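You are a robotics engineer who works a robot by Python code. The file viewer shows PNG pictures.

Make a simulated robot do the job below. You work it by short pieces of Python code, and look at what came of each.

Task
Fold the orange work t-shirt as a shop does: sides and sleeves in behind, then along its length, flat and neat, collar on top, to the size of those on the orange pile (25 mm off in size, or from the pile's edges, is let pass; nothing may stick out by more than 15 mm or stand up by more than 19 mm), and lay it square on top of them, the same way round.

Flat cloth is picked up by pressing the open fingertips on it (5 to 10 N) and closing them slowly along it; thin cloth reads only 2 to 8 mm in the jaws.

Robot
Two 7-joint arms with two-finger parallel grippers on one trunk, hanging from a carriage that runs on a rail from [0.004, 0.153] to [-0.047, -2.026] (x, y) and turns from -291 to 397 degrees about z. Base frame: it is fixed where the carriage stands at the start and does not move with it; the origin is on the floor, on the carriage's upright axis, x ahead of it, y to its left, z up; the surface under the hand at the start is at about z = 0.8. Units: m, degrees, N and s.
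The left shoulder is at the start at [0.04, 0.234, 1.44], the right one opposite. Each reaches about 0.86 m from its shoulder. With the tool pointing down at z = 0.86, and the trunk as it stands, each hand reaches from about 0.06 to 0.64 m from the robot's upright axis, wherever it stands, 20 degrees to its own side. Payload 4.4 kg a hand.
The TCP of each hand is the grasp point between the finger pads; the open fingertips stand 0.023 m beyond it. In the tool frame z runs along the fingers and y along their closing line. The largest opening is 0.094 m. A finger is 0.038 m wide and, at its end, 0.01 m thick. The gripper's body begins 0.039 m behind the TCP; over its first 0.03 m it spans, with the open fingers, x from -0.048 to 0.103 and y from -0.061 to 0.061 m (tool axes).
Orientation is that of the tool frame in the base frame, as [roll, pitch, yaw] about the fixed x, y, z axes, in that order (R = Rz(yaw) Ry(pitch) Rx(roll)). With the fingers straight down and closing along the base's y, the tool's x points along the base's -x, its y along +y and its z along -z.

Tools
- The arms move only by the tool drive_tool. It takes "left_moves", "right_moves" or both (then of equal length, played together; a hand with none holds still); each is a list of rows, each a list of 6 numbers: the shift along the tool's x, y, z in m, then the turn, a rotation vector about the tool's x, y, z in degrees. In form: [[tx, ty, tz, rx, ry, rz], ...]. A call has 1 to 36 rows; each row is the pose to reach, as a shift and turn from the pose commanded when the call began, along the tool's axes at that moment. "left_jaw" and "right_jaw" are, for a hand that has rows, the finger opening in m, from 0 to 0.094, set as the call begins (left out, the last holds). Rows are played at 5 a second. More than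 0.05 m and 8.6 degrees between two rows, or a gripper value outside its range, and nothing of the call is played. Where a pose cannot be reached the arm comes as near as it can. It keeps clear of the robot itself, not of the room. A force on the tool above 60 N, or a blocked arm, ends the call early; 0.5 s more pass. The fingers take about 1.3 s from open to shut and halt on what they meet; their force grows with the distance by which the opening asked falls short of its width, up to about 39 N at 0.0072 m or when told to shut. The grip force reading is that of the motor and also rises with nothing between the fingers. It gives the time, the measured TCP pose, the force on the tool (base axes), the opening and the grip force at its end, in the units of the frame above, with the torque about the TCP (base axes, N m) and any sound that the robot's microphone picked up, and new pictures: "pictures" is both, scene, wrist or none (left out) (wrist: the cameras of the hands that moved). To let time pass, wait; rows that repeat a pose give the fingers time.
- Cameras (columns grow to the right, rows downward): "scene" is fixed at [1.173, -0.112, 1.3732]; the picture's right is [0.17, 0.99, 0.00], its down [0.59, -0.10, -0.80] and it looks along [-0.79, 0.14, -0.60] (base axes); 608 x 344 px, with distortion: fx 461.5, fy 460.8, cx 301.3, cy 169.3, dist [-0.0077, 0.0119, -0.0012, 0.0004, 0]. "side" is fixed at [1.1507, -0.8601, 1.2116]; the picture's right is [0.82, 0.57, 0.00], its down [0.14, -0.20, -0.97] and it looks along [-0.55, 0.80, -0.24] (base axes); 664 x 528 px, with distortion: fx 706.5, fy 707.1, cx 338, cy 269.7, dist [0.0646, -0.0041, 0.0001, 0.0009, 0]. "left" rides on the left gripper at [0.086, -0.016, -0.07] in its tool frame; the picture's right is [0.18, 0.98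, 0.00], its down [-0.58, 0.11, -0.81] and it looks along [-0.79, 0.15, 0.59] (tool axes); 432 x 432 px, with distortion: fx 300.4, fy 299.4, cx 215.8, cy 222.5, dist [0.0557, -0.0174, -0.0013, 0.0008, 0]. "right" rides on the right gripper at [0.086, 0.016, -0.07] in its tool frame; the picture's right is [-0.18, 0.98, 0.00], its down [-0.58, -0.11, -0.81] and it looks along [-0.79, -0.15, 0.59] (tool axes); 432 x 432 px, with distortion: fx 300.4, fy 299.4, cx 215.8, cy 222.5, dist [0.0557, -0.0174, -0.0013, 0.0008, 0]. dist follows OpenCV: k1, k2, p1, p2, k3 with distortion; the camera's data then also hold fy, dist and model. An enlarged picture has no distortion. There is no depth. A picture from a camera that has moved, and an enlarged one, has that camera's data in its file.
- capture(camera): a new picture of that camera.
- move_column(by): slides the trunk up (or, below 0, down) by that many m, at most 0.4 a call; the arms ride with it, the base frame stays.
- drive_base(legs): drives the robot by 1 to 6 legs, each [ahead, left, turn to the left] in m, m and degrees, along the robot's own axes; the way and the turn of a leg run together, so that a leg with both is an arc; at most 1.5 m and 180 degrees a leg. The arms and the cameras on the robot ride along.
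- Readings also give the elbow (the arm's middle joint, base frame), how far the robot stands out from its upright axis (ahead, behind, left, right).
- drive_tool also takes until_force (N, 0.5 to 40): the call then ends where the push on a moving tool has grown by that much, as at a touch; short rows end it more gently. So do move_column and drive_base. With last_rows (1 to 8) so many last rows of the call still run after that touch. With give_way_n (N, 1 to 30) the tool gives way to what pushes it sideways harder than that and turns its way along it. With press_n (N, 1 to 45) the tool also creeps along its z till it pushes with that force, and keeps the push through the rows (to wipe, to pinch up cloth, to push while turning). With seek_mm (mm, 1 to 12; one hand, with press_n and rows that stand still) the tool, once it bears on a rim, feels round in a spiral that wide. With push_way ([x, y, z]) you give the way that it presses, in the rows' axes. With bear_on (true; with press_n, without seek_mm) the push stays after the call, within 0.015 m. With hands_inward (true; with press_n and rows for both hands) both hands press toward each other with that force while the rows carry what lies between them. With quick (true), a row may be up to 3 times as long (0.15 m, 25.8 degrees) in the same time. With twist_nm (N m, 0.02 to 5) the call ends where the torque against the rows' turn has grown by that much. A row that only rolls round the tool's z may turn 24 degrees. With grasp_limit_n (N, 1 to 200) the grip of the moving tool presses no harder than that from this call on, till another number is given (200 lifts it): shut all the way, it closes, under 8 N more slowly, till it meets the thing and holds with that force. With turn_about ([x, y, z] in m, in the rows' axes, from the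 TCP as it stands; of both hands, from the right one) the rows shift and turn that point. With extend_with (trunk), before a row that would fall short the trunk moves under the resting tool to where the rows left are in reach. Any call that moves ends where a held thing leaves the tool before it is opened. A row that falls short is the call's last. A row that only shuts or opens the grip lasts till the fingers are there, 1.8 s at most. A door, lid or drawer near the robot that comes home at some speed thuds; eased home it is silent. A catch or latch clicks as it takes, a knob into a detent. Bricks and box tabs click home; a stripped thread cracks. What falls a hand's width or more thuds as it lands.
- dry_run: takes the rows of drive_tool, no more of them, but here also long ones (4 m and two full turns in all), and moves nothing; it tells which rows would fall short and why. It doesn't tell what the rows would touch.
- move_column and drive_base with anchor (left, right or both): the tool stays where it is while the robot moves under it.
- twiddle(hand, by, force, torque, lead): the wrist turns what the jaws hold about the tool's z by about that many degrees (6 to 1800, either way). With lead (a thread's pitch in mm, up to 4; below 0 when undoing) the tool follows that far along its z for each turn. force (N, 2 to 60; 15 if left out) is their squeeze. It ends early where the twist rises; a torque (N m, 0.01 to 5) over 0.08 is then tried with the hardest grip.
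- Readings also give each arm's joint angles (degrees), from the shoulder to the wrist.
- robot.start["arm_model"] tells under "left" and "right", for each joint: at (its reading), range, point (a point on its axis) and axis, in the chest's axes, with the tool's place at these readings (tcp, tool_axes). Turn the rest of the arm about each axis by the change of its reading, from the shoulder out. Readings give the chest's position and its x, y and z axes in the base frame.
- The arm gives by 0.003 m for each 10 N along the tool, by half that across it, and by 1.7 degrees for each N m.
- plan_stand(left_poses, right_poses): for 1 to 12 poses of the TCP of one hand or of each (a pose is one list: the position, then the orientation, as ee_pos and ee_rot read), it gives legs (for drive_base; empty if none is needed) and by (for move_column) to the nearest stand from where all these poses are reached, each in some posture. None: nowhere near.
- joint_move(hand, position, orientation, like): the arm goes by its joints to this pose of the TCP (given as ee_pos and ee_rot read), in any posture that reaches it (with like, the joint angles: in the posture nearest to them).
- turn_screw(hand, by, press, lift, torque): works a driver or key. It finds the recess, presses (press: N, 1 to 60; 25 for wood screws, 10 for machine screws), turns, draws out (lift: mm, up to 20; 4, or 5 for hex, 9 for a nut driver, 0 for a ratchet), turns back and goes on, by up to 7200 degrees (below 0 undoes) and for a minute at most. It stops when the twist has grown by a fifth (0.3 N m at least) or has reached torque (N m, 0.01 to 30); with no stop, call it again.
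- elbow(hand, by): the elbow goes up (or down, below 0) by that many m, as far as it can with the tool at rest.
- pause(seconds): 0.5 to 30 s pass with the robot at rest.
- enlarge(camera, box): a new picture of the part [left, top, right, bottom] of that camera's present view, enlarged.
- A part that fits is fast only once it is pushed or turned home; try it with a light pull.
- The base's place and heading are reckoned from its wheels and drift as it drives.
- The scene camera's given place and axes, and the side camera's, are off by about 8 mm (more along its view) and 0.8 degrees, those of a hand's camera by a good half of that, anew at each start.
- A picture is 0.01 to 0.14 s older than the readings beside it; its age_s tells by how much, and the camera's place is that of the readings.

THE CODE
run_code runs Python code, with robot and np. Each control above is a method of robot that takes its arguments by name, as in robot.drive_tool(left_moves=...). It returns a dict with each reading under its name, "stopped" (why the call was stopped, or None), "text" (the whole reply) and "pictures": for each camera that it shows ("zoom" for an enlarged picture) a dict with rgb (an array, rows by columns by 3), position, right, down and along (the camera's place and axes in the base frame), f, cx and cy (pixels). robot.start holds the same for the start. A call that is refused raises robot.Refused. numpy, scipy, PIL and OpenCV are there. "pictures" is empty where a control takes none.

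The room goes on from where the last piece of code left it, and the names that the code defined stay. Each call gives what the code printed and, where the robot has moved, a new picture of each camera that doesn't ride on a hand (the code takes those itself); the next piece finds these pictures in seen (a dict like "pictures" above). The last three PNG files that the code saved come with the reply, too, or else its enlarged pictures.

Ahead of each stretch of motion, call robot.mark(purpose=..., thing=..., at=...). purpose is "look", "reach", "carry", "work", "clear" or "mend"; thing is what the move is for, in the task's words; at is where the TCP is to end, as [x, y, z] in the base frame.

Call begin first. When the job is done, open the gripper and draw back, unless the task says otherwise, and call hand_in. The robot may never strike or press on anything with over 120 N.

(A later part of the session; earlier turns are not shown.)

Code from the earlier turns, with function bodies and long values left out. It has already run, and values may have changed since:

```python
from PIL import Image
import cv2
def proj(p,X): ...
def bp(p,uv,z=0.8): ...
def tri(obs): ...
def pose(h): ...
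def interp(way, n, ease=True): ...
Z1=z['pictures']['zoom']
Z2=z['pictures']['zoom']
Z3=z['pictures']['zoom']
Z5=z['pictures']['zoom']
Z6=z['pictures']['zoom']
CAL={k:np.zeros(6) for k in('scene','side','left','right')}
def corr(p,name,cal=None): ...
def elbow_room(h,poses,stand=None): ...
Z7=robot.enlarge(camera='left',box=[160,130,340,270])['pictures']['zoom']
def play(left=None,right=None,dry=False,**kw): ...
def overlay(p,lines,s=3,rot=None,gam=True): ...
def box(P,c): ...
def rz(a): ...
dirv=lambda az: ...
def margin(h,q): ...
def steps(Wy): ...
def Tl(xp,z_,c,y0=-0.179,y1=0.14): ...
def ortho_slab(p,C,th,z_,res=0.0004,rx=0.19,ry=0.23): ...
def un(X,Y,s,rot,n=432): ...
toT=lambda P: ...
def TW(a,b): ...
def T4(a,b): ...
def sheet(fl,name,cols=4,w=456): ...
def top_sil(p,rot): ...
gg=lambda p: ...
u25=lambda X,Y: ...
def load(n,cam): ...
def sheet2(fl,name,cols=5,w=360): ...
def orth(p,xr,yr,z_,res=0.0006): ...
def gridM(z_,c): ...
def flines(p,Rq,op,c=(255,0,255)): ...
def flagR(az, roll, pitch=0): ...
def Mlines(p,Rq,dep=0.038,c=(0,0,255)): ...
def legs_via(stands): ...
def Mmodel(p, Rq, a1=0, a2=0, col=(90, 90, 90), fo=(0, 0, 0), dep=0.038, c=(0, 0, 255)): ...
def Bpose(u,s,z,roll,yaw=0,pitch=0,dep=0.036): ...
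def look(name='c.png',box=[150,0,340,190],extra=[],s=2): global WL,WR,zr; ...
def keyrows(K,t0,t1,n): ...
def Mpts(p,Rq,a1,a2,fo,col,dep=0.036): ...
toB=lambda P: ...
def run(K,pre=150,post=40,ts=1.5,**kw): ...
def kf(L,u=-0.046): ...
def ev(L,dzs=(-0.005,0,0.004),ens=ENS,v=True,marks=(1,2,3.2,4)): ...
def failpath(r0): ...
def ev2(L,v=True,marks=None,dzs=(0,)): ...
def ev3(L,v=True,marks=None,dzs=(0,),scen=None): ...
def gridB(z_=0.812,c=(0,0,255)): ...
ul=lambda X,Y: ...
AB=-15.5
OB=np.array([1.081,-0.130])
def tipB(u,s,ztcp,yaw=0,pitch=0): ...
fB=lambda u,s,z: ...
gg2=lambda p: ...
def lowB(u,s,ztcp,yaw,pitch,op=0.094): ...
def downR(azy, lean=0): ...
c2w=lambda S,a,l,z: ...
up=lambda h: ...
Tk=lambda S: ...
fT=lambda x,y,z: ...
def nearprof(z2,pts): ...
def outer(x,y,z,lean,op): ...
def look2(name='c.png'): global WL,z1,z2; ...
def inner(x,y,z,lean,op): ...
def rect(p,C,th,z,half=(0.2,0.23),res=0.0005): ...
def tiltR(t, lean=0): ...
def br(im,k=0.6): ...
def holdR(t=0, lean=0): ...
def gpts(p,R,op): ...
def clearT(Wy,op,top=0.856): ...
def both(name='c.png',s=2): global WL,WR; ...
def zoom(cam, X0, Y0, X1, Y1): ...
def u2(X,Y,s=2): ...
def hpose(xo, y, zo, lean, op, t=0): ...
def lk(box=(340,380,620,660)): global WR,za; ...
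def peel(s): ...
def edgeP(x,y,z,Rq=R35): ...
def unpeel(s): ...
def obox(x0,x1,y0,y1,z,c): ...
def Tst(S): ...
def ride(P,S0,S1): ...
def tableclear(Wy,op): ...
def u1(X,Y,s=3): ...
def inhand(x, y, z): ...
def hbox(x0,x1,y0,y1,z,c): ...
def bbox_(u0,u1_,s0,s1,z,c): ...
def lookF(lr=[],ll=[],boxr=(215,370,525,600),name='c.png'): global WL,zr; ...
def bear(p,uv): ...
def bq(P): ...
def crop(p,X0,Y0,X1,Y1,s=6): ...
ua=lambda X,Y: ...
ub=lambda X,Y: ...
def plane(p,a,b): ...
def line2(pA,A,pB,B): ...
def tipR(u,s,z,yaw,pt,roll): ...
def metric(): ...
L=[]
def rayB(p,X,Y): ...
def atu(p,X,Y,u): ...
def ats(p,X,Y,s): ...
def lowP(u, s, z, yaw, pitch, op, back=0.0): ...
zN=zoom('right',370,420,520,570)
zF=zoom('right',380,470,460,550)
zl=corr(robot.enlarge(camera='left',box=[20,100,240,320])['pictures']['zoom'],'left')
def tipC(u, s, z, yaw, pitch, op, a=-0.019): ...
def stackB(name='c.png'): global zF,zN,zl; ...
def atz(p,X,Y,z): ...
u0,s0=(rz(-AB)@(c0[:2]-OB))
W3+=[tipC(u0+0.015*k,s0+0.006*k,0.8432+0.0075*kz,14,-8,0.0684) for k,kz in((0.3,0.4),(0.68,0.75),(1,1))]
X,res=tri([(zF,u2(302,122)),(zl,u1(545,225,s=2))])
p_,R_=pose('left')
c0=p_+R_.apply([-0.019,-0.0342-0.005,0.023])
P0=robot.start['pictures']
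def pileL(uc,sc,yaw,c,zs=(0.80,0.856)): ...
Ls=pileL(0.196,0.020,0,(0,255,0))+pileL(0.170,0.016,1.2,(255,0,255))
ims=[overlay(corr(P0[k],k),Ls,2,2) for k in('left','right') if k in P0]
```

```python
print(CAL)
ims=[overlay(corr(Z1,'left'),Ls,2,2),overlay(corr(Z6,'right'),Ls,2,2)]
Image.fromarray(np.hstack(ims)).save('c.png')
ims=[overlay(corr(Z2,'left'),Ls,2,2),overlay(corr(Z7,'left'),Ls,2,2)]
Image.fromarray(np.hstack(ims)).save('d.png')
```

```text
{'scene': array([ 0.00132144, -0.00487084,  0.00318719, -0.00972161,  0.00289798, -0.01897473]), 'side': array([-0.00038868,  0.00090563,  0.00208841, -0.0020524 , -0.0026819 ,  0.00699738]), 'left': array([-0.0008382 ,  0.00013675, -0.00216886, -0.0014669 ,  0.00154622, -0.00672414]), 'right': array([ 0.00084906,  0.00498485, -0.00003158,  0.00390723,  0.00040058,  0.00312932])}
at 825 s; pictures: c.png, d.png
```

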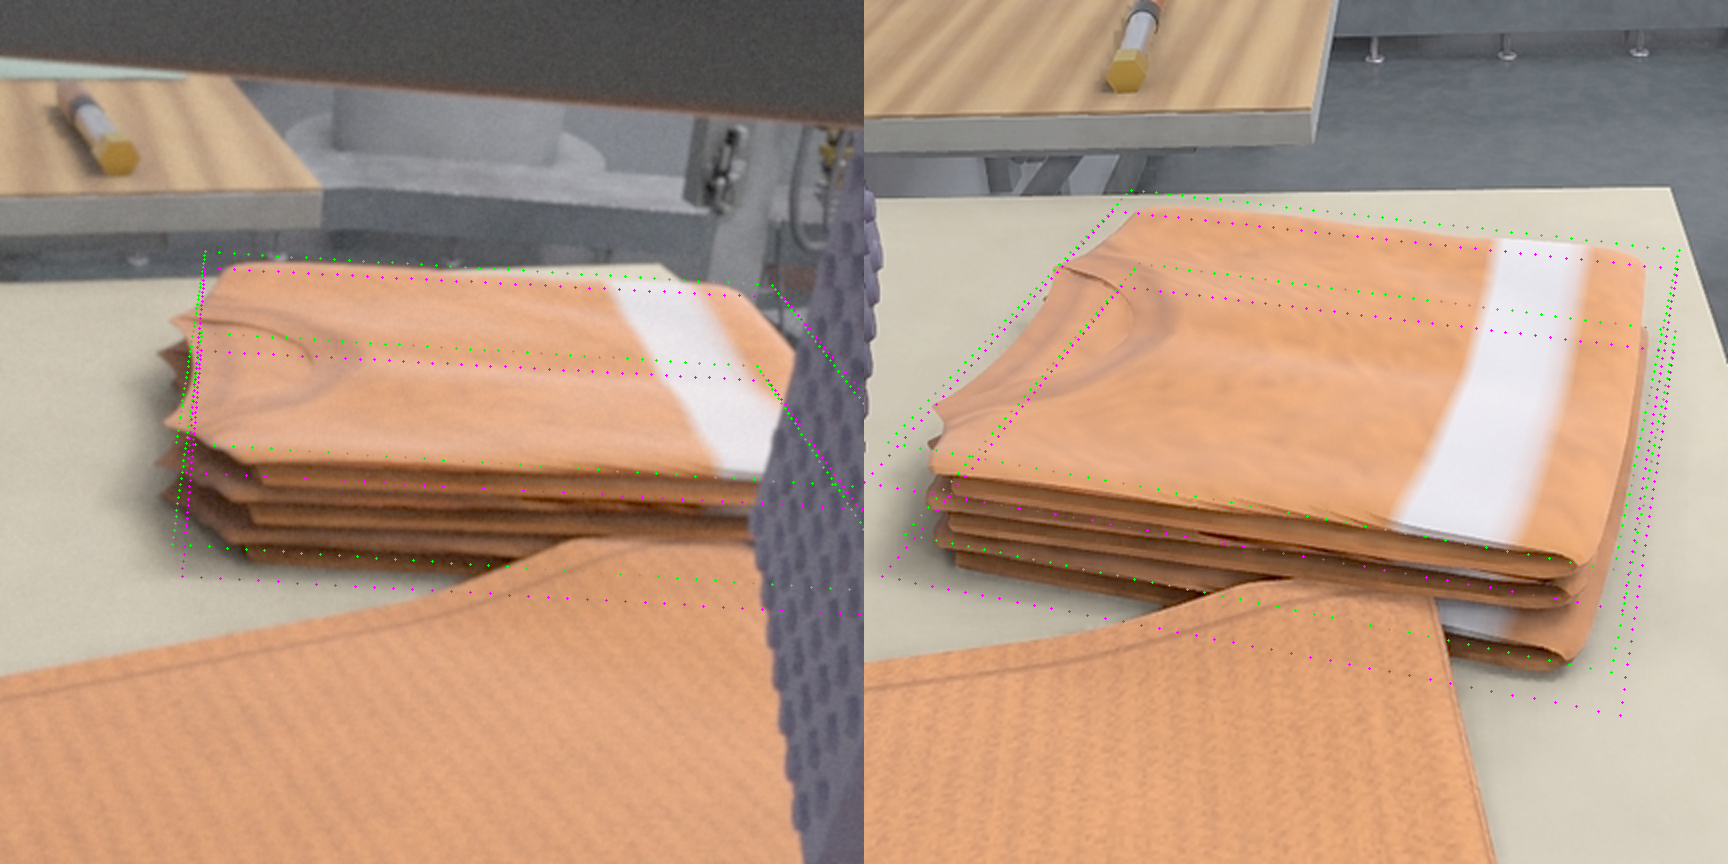

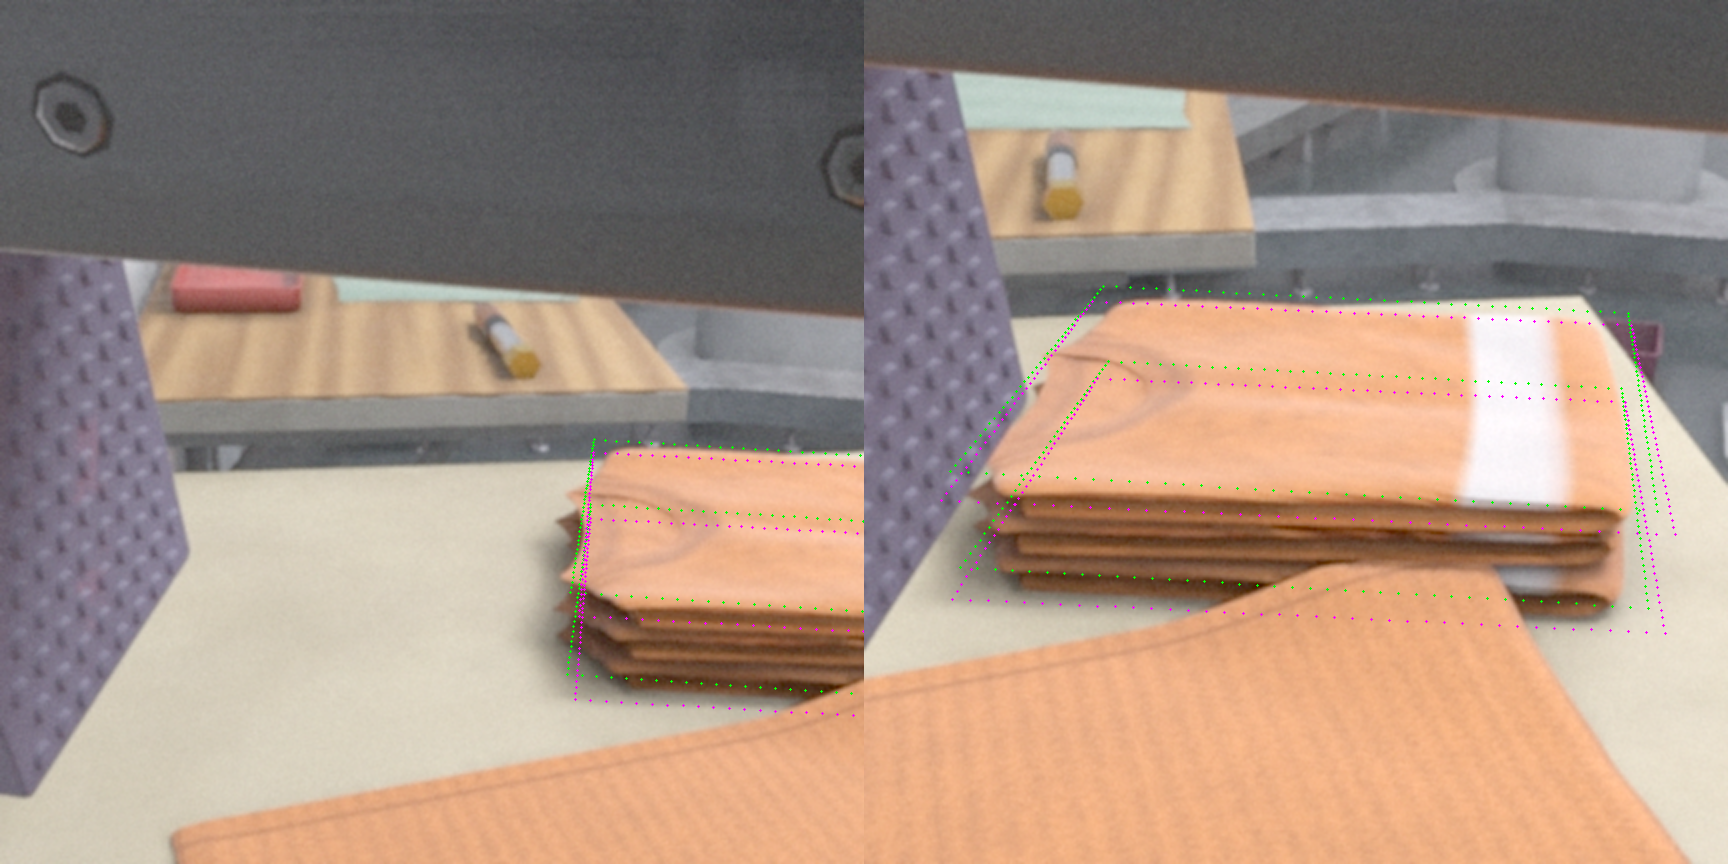

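```python
Z6_,Z7_=corr(Z6,'right'),corr(Z7,'left')
for nm,a,b,z,now in(('T',(1593-864,560),(1620-864,520),0.8545,(0.036,-0.169)),('M',(1576-864,598),(1608-864,553),0.835,(0.036,-0.165)),('B',(1573-864,657),(1612-864,602),0.817,(0.042,-0.164))):
    A,B_=atz(Z6_,*a,z),atz(Z7_,*b,z);X,res=tri([(Z6_,u2(*a)),(Z7_,u2(*b))])
    print(nm,A,B_,toB(X),round(X[2],3),'off',np.round((A[:2]+B_[:2])/2-now,3))
print('near collar corner',atz(Z6_,930-864,462,0.857),atz(Z7_,995-864,483,0.857))
```

```text
T [ 0.0632 -0.1497  0.8545] [ 0.0497 -0.1402  0.8545] [ 0.092 -0.145  0.012] 0.83 off [0.02  0.024]
M [ 0.0603 -0.143   0.835 ] [ 0.0505 -0.1357  0.835 ] [ 0.082 -0.139 -0.003] 0.816 off [0.019 0.026]
B [ 0.0451 -0.1443  0.817 ] [ 0.0343 -0.1383  0.817 ] [ 0.065 -0.141 -0.021] 0.798 off [-0.002  0.023]
near collar corner [0.0483 0.1684 0.857 ] [0.0467 0.1717 0.857 ]
at 825 s; pictures: none, as the robot has not moved
```

```python
zE=zoom('right',440,380,600,540);zE2=zoom('right',360,480,560,680)
Image.fromarray(np.hstack([overlay(zE,[],2,2),overlay(zE2,[],2,2)])).save('c.png')
Z3_=corr(Z3,'right')
Image.fromarray(np.hstack([overlay(Z3_,[],2,2),overlay(corr(Z5,'right'),[],2,2)])).save('d.png')
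for p,pts in((Z6_,[(1669-864,187),(1727-864,360)]),(Z7_,[(1583-864,296),(1727-864,482)]),(corr(Z1,'left'),[(664,264)])):
    print([bp(p,u2(*q).reshape(1,2))[0].round(4) for q in pts])
```

```text
[array([ 1.5483, -0.4001,  0.8   ]), array([ 1.329 , -0.3971,  0.8   ])]
[array([ 1.5393, -0.3995,  0.8   ]), array([ 1.2186, -0.3924,  0.8   ])]
[array([ 1.548 , -0.4039,  0.8   ])]
at 825 s; pictures: c.png, d.png
```

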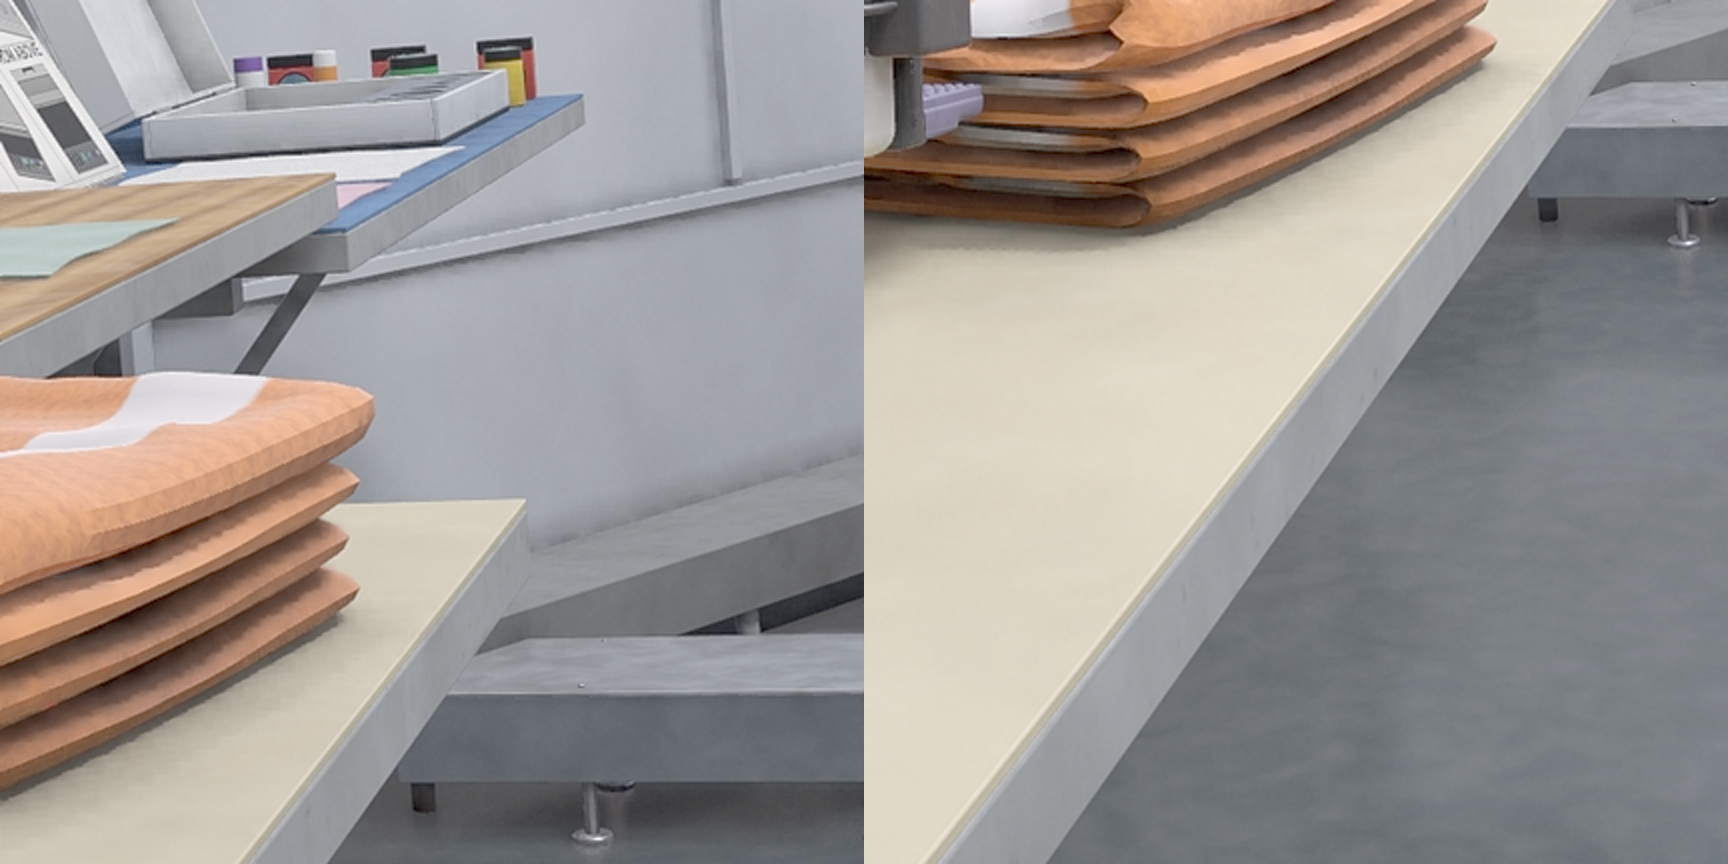

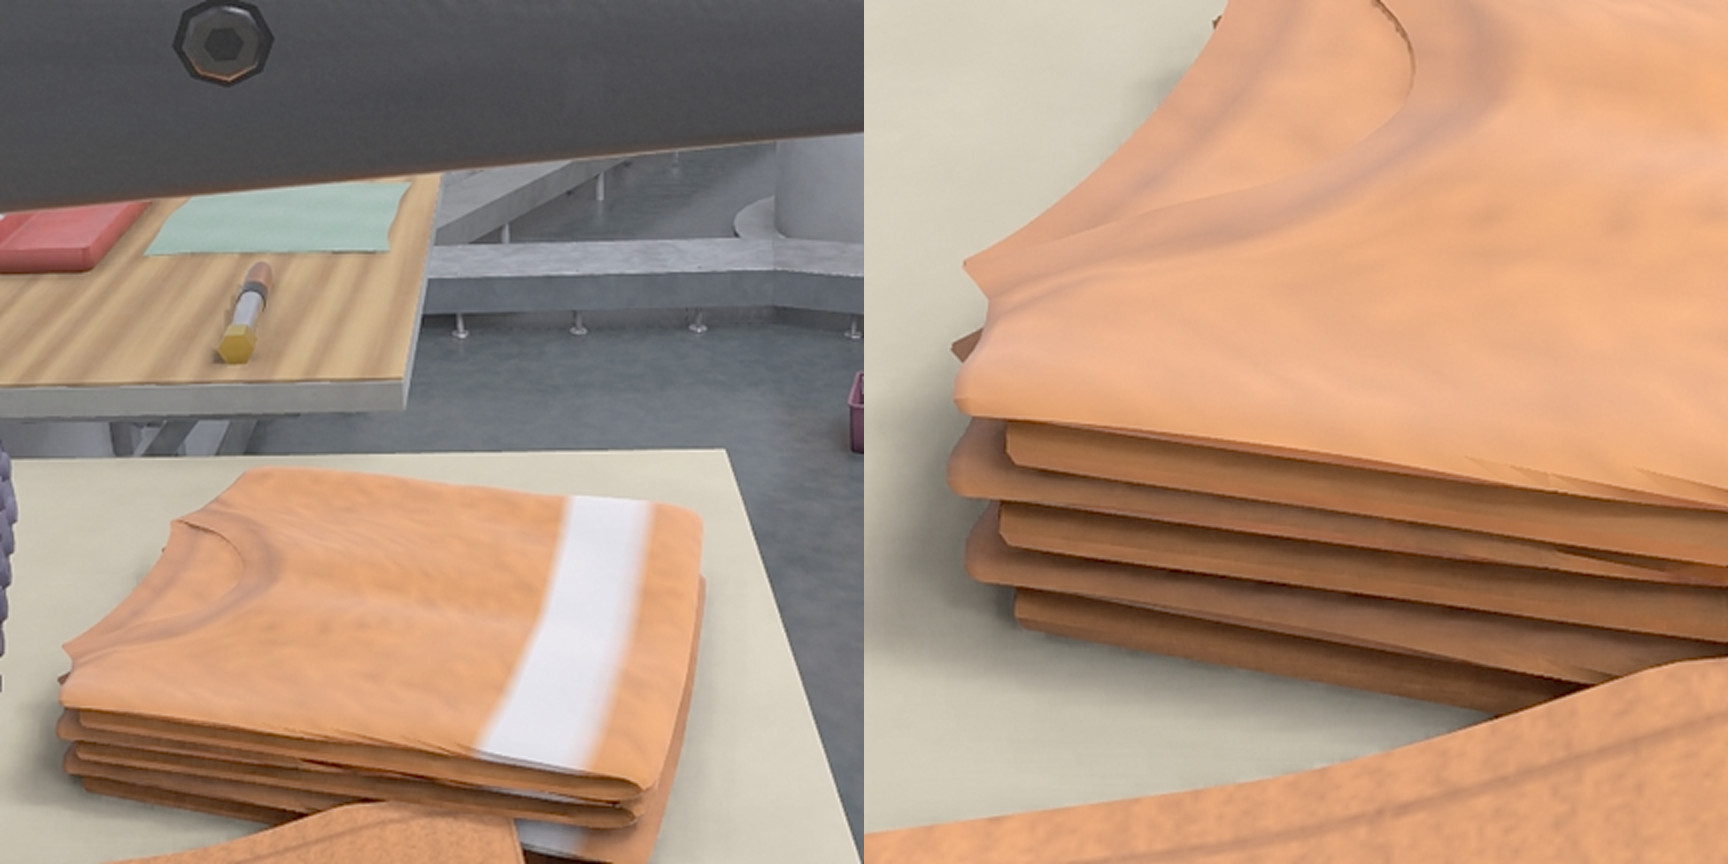

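```python
print('now corner',bp(zE,u2(526,499).reshape(1,2))[0].round(4),'edge',bp(zE,u2(240,862).reshape(1,2))[0].round(4))
print('now edge',[bp(zE2,u2(*q).reshape(1,2))[0].round(4) for q in((1610-864,2),(1296-864,380),(918-864,862))])
print('then (Z3)',[bp(Z3_,u2(*q).reshape(1,2))[0].round(4) for q in((724,449),(858,860))])
# pile's far fold corner of B against the table's corner, then and now
print('B far now',fB(0.3185,-0.158,0.812).round(4),'B near now',fB(0.042,-0.164,0.817).round(4),'B near then',fB(0.040,-0.141,0.817).round(4))
```

```text
now corner [ 1.5713 -0.3929  0.8   ] edge [ 1.0681 -0.3875  0.8   ]
now edge [array([ 1.4904, -0.3945,  0.8   ]), array([ 0.9531, -0.383 ,  0.8   ]), array([ 0.6834, -0.3816,  0.8   ])]
then (Z3) [array([ 1.5481, -0.3998,  0.8   ]), array([ 1.1092, -0.392 ,  0.8   ])]
B far now [ 1.3457 -0.3674  0.812 ] B near now [ 1.0776 -0.2993  0.817 ] B near then [ 1.0819 -0.2766  0.817 ]
at 825 s; pictures: none, as the robot has not moved
```

```python
zt=0.8112;o=0.094
p_,R_=pose('left')
def viaC(u,s,z,yaw,pt,op): return tipC(u,s,z,yaw,pt,op)
W4=[tipC(0.019,-0.110,0.851,14,-8,0.072),tipC(0.010,-0.122,0.842,13,-7,0.086),tipC(0.008,-0.140,0.826,12,-6,o),tipC(0.012,-0.153,0.814,12,-5,o),tipC(0.020,-0.157,zt,12,-5,o),tipC(0.028,-0.157,zt,12,-5,o)]
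W5=[tipC(0.034+0.018*k,-0.154+0.0215*k,zt,12,-5,o) for k in(0,0.2,0.42,0.64,0.85,1.0)]
print(steps([pose('left')]+W4+W5),elbow_room('left',W4+W5),[round(gpts(*w_,o)[:,2].min(),4) for w_ in W4+W5[-1:]],W5[-1][0])
play(W4+W5,None,dry=True)
```

```text
(np.float64(0.0217), np.float64(1.41)) reach max 0.698, elbow y max -0.077, z min 0.813 [np.float64(0.8352), np.float64(0.8331), np.float64(0.821), np.float64(0.809), np.float64(0.8062), np.float64(0.8062), np.float64(0.8062)] [ 1.07851352 -0.25149077  0.86500671]
every row is in reach
at 825 s; pictures: scene, side
```

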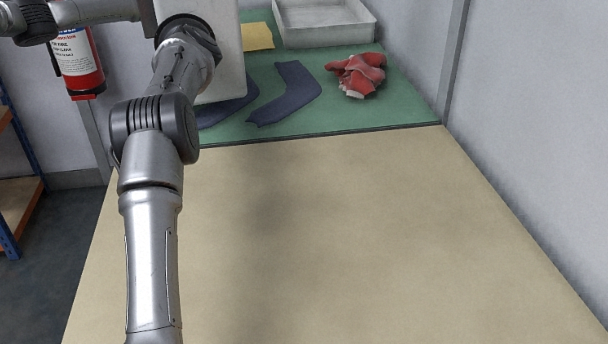

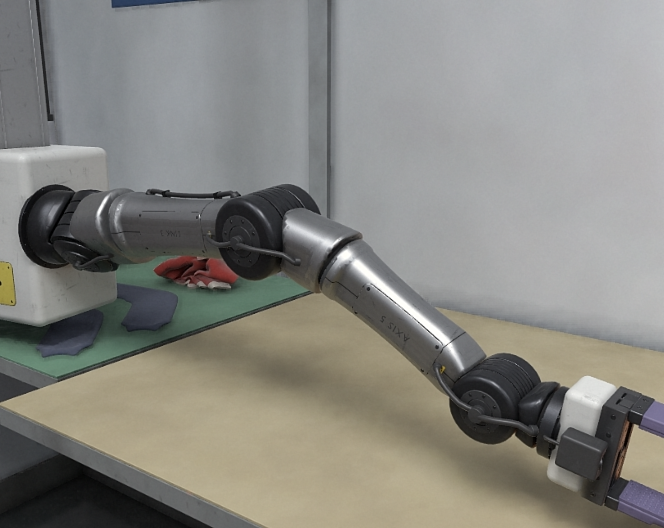

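```python
RA=zoom('right',330,410,510,590)
Rl=flagR(AB+8,90,-30);Pl=np.array([0.950,-0.135,1.288])
cam=Pl+Rl.apply([0.086,-0.016,-0.07]);print('cam',cam)
for u,s in((0.03,-0.175),(0.03,0.19),(0.33,-0.175),(0.33,0.19),(0.18,0.21)):
    v=Rl.inv().apply(fB(u,s,0.88)-cam);v/=np.linalg.norm(v)
    a=v@[-0.79,0.15,0.59];print(u,s,'2x turned px',np.round(2*(431-(215.8+300*(v@[0.18,0.98,0])/a))),np.round(2*(431-(222.5+300*(v@[-0.58,0.11,-0.81])/a))))
p_,R_=pose('left')
way=[(p_,R_),(p_+R_.apply([0,0,-0.045])+[0,0,0.004],R_),(np.array([0.99,-0.20,0.98]),flagR(AB+12,20,-12)),(Pl,Rl)]
WL1=interp(way,18);print(steps([(p_,R_)]+WL1),elbow_room('left',WL1))
play(WL1,None,dry=True)
Image.fromarray(overlay(corr(robot.capture(camera='left')['pictures']['left'],'left'),[],2,2)).save('c.png')
```

```text
cam [ 0.9346174  -0.11683678  1.39747818]
0.03 -0.175 2x turned px 320.0 506.0
0.03 0.19 2x turned px 728.0 622.0
0.33 -0.175 2x turned px 259.0 794.0
0.33 0.19 2x turned px 631.0 928.0
0.18 0.21 2x turned px 701.0 789.0
(np.float64(0.0313), np.float64(7.25)) reach max 0.686, elbow y max 0.012, z min 0.809
every row is in reach
at 825 s; pictures: scene, side, c.png
```

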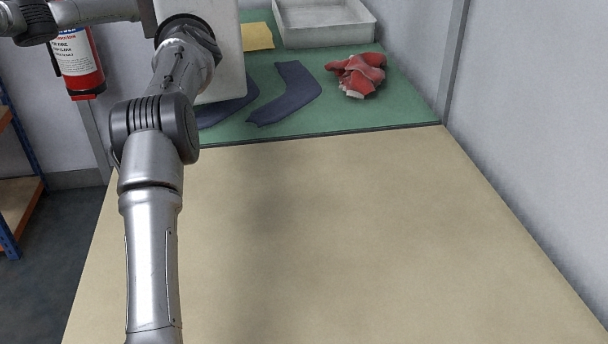

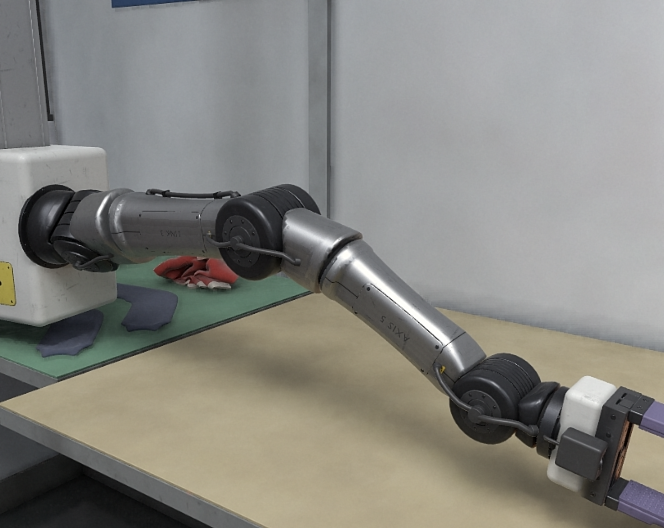

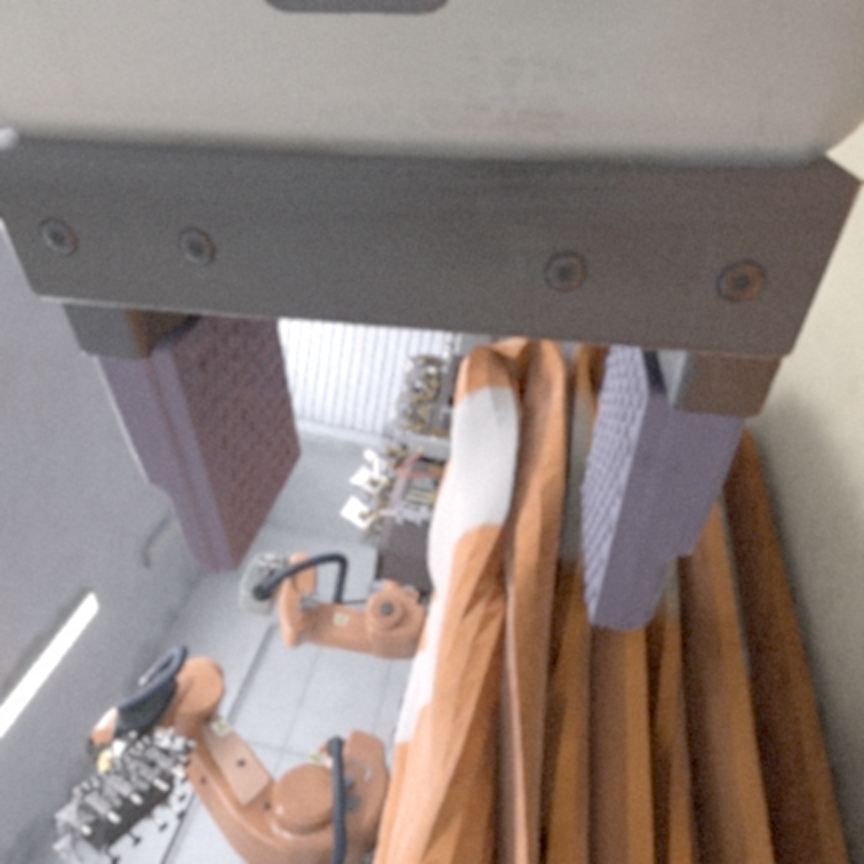

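```python
from scipy.optimize import least_squares
cam0=np.array([0.935,-0.10,1.395])
def pxs(Rq):
    out=[]
    for u,s in((0.025,-0.175),(0.02,0.17),(0.33,-0.175),(0.33,0.17),(0.18,0.21)):
        v=Rq.inv().apply(fB(u,s,0.88)-cam0);a=v@[-0.79,0.15,0.59]
        out.append([2*(431-(215.8+300*(v@[0.18,0.98,0])/a)),2*(431-(222.5+300*(v@[-0.58,0.11,-0.81])/a))])
    return np.array(out)
def f(x):
    q=pxs(flagR(AB+x[0],x[1],x[2]));return [q[0,0]+q[1,0]-2*425,q[0,1]-535,q[1,1]-535]
x=least_squares(f,[8,90,-30]).x;Rl=flagR(AB+x[0],x[1],x[2]);print(x,pxs(Rl).round())
Pl=cam0-Rl.apply([0.086,-0.016,-0.07])
way=[(p_,R_),(p_+R_.apply([0,0,-0.045])+[0,0,0.004],R_),(np.array([0.99,-0.20,0.98]),flagR(AB+12,20,-12)),(Pl,Rl)]
WL1=interp(way,18);print(steps([(p_,R_)]+WL1),elbow_room('left',WL1),Pl)
if play(WL1,None,dry=True):
    robot.mark(purpose='look',thing='folded orange work t-shirt on the pile',at=Pl.round(3).tolist())
    r=play(WL1,None)
    TOP=corr(robot.capture(camera='left')['pictures']['left'],'left')
    Image.fromarray(overlay(TOP,[],2,2)).save('c.png')
    zA2=zoom('right',250,400,530,600);Image.fromarray(overlay(zA2,[],3,2)).save('d.png')
```

```text
[  1.45473328 101.54944336 -28.7623269 ] [[231. 535.]
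 [619. 535.]
 [240. 846.]
 [601. 849.]
 [652. 703.]]
(np.float64(0.0304), np.float64(8.22)) reach max 0.693, elbow y max 0.021, z min 0.808 [ 0.95407679 -0.10318254  1.28464626]
every row is in reach
stopped: None t 829.1
left [0.9548, -0.1026, 1.2846] [-160.2, -58.9, -36.8] F [-1.5, -2.1, -0.2] open 0.0684 grip 0.1 q [-6.7, 132.8, -114.7, 28.2, -120.3, -56.3, 130.7] elb [0.527, -0.15, 1.237]
right [0.36, -0.5597, 1.0299] [-179.8, 31.8, -153.0] F [0.0, 0.3, -1.7] open 0.0936 grip 0.0 q [91.8, -23.5, -58.7, 58.0, -90.6, 88.3, 153.1] elb [-0.009, -0.55, 1.03]
base [-0.0044, -0.1759, -81.5] chest [-0.0036, -0.1733, 1.0034]
at 829 s; pictures: scene, side, c.png, d.png
```

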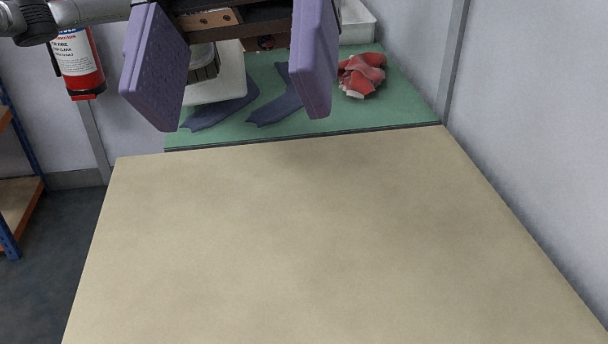

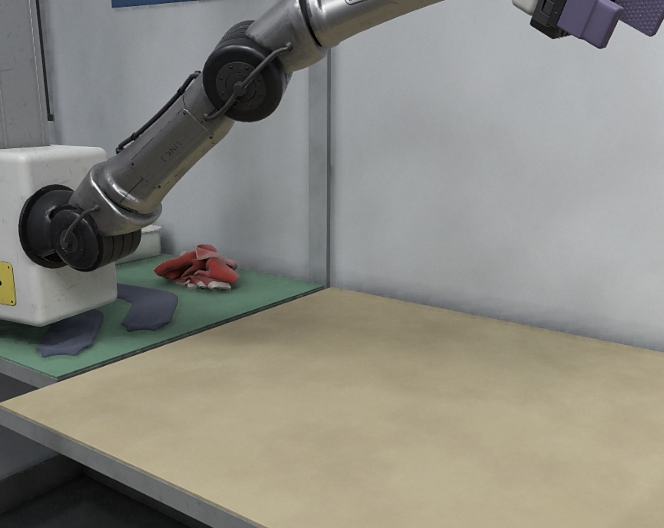

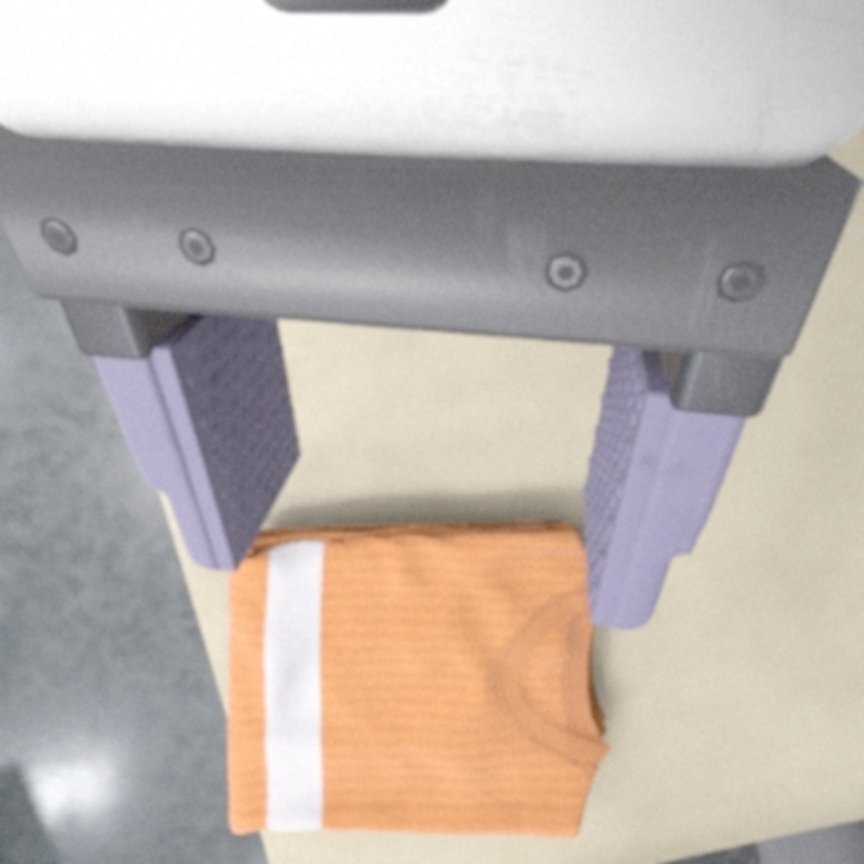

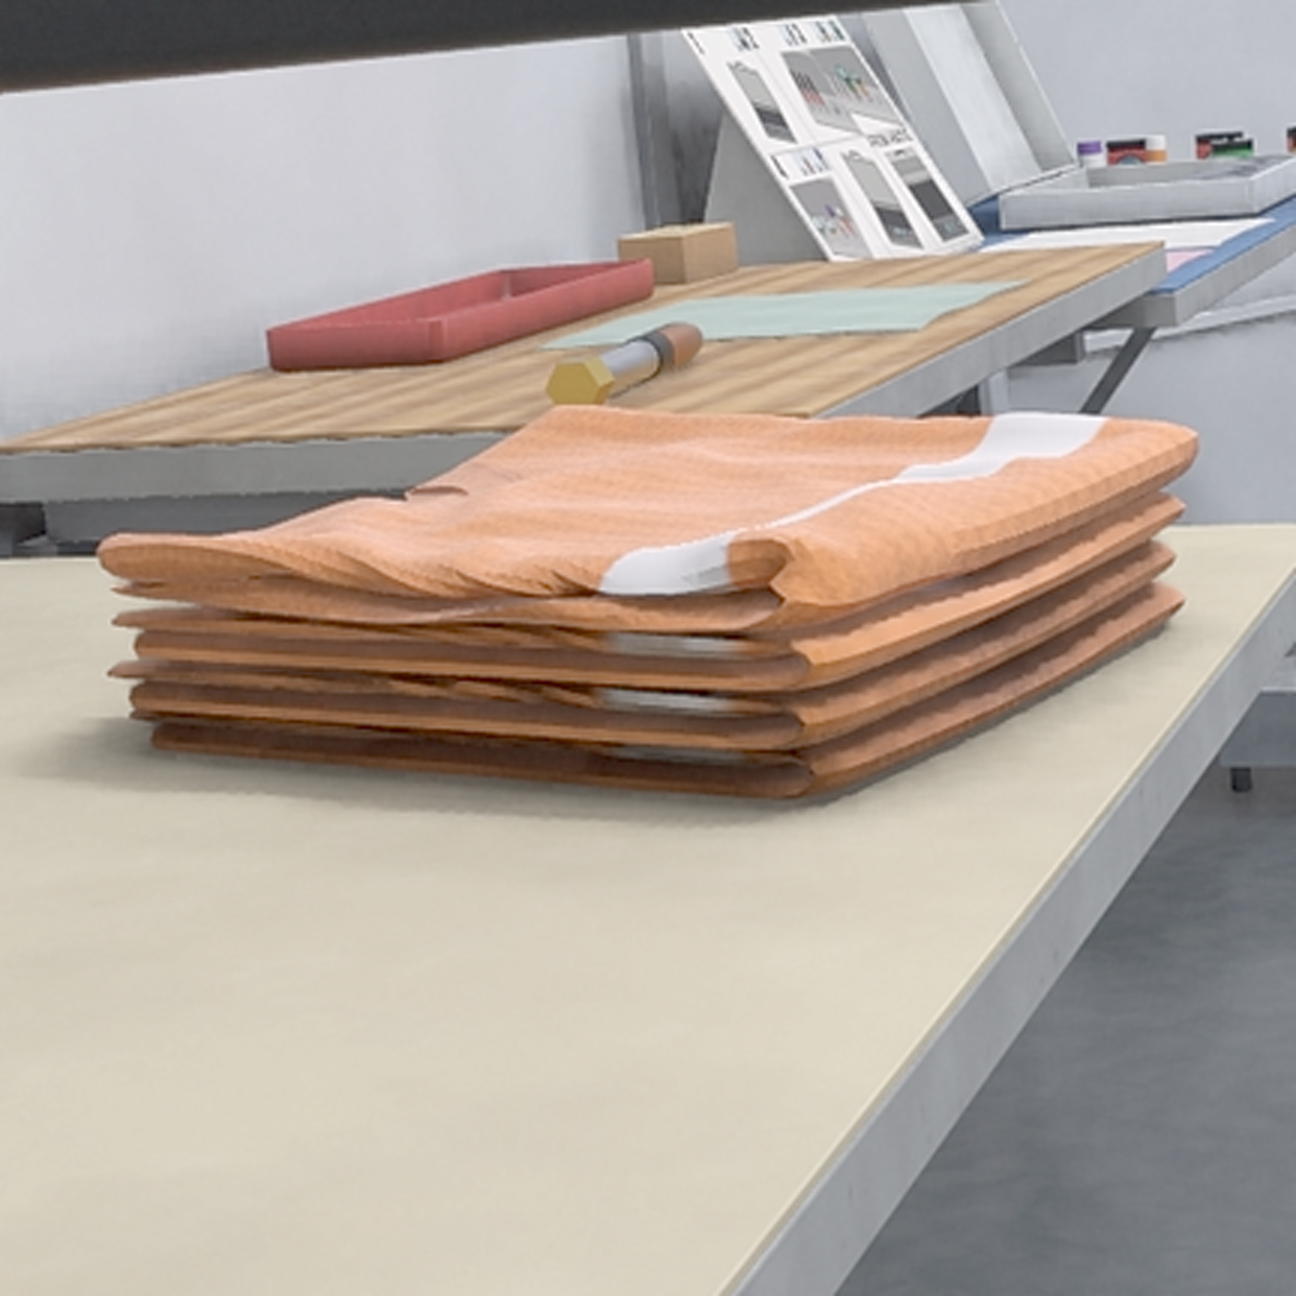

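```python
zT=zoom('left',200,444,620,864)
def rectB(p,z,lines=[],res=0.0004,u0=-0.02,u1_=0.38,s0=-0.22,s1=0.25):
    ss=np.arange(s1,s0,-res);us=np.arange(u1_,u0,-res);S_,U_=np.meshgrid(ss,us)
    P=(rz(AB)@np.stack([U_.ravel(),S_.ravel()])).T+np.array(OB);uv=proj(p,np.c_[P,np.full(len(P),z)]).reshape(S_.shape+(2,)).astype(np.float32)
    im=cv2.remap(p['rgb'],uv[...,0],uv[...,1],cv2.INTER_CUBIC)
    for u in np.arange(0,0.37,0.05):
        r_=int((u1_-u)/res);cv2.line(im,(0,r_),(25,r_),(0,0,0),1);cv2.putText(im,'%.2f'%u,(2,r_-2),0,0.45,(0,0,255),1)
    for s in np.arange(-0.2,0.24,0.05):
        c_=int((s1-s)/res);cv2.line(im,(c_,0),(c_,25),(0,0,0),1);cv2.putText(im,'%.2f'%s,(c_+2,14),0,0.45,(0,0,255),1)
    for Q,c in lines:
        cv2.polylines(im,[np.array([[(s1-s)/res,(u1_-u)/res] for u,s in Q]).astype(np.int32)],True,c,1)
    return im
Tq=[np.array([0.036,-0.169])+rz(0.8)@q for q in([0,0],[0.277,0],[0.277,0.358],[0,0.358])]
Image.fromarray(rectB(zT,0.882,[(Tq,(0,160,0))])).save('c.png')
zR1=zoom('right',260,430,390,560);zR2=zoom('right',385,430,515,560)
Image.fromarray(np.hstack([overlay(zR1,[],2,2),overlay(zR2,[],2,2)])).save('d.png')
Image.fromarray(overlay(zT,[],3,2,gam=False)).save('e.png')
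```

```text
Traceback (most recent call last):
  File "code390", line 14, in <module>
    Image.fromarray(rectB(zT,0.882,[(Tq,(0,160,0))])).save('c.png')
                    ~~~~~^^^^^^^^^^^^^^^^^^^^^^^^^^^
  File "code390", line 4, in rectB
    P=(rz(AB)@np.stack([U_.ravel(),S_.ravel()])).T+np.array(OB);uv=proj(p,np.c_[P,np.full(len(P),z)]).reshape(S_.shape+(2,)).astype(np.float32)
                                                                   ~~~~^^^^^^^^^^^^^^^^^^^^^^^^^^^^^^
  File "code2", line 10, in proj
    K,d,Rm,c=cam(p)
             ~~~^^^
TypeError: 'numpy.ndarray' object is not callable
at 829 s; pictures: 1397_zoom.png
```

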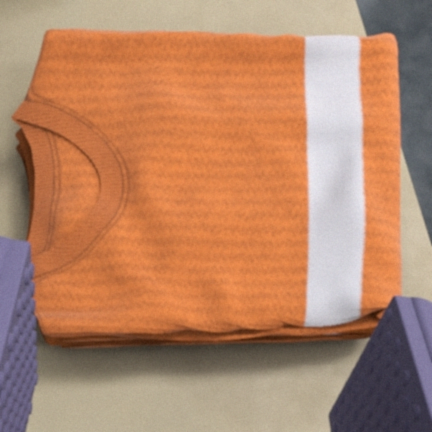

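```python
def cam(p):
    K=np.array([[p['f'],0,p['cx']],[0,p.get('fy',p['f']),p['cy']],[0,0,1.]])
    d=np.array(p.get('dist',[0,0,0,0,0]),float) if p.get('dist',None) is not None else np.zeros(5)
    Rm=np.array([p['right'],p['down'],p['along']],float)
    return K,d,Rm,np.array(p['position'],float)
Image.fromarray(rectB(zT,0.882,[(Tq,(0,160,0))])).save('c.png')
zR1=zoom('right',260,430,390,560);zR2=zoom('right',385,430,515,560)
Image.fromarray(np.hstack([overlay(zR1,[],2,2),overlay(zR2,[],2,2)])).save('d.png')
zT1=zoom('left',470,500,650,680);zT2=zoom('left',470,680,650,860)
Image.fromarray(np.hstack([overlay(zT1,[],2,None,gam=False),overlay(zT2,[],2,None,gam=False)])).save('e.png')
```

```text
at 829 s; pictures: c.png, d.png, e.png
```

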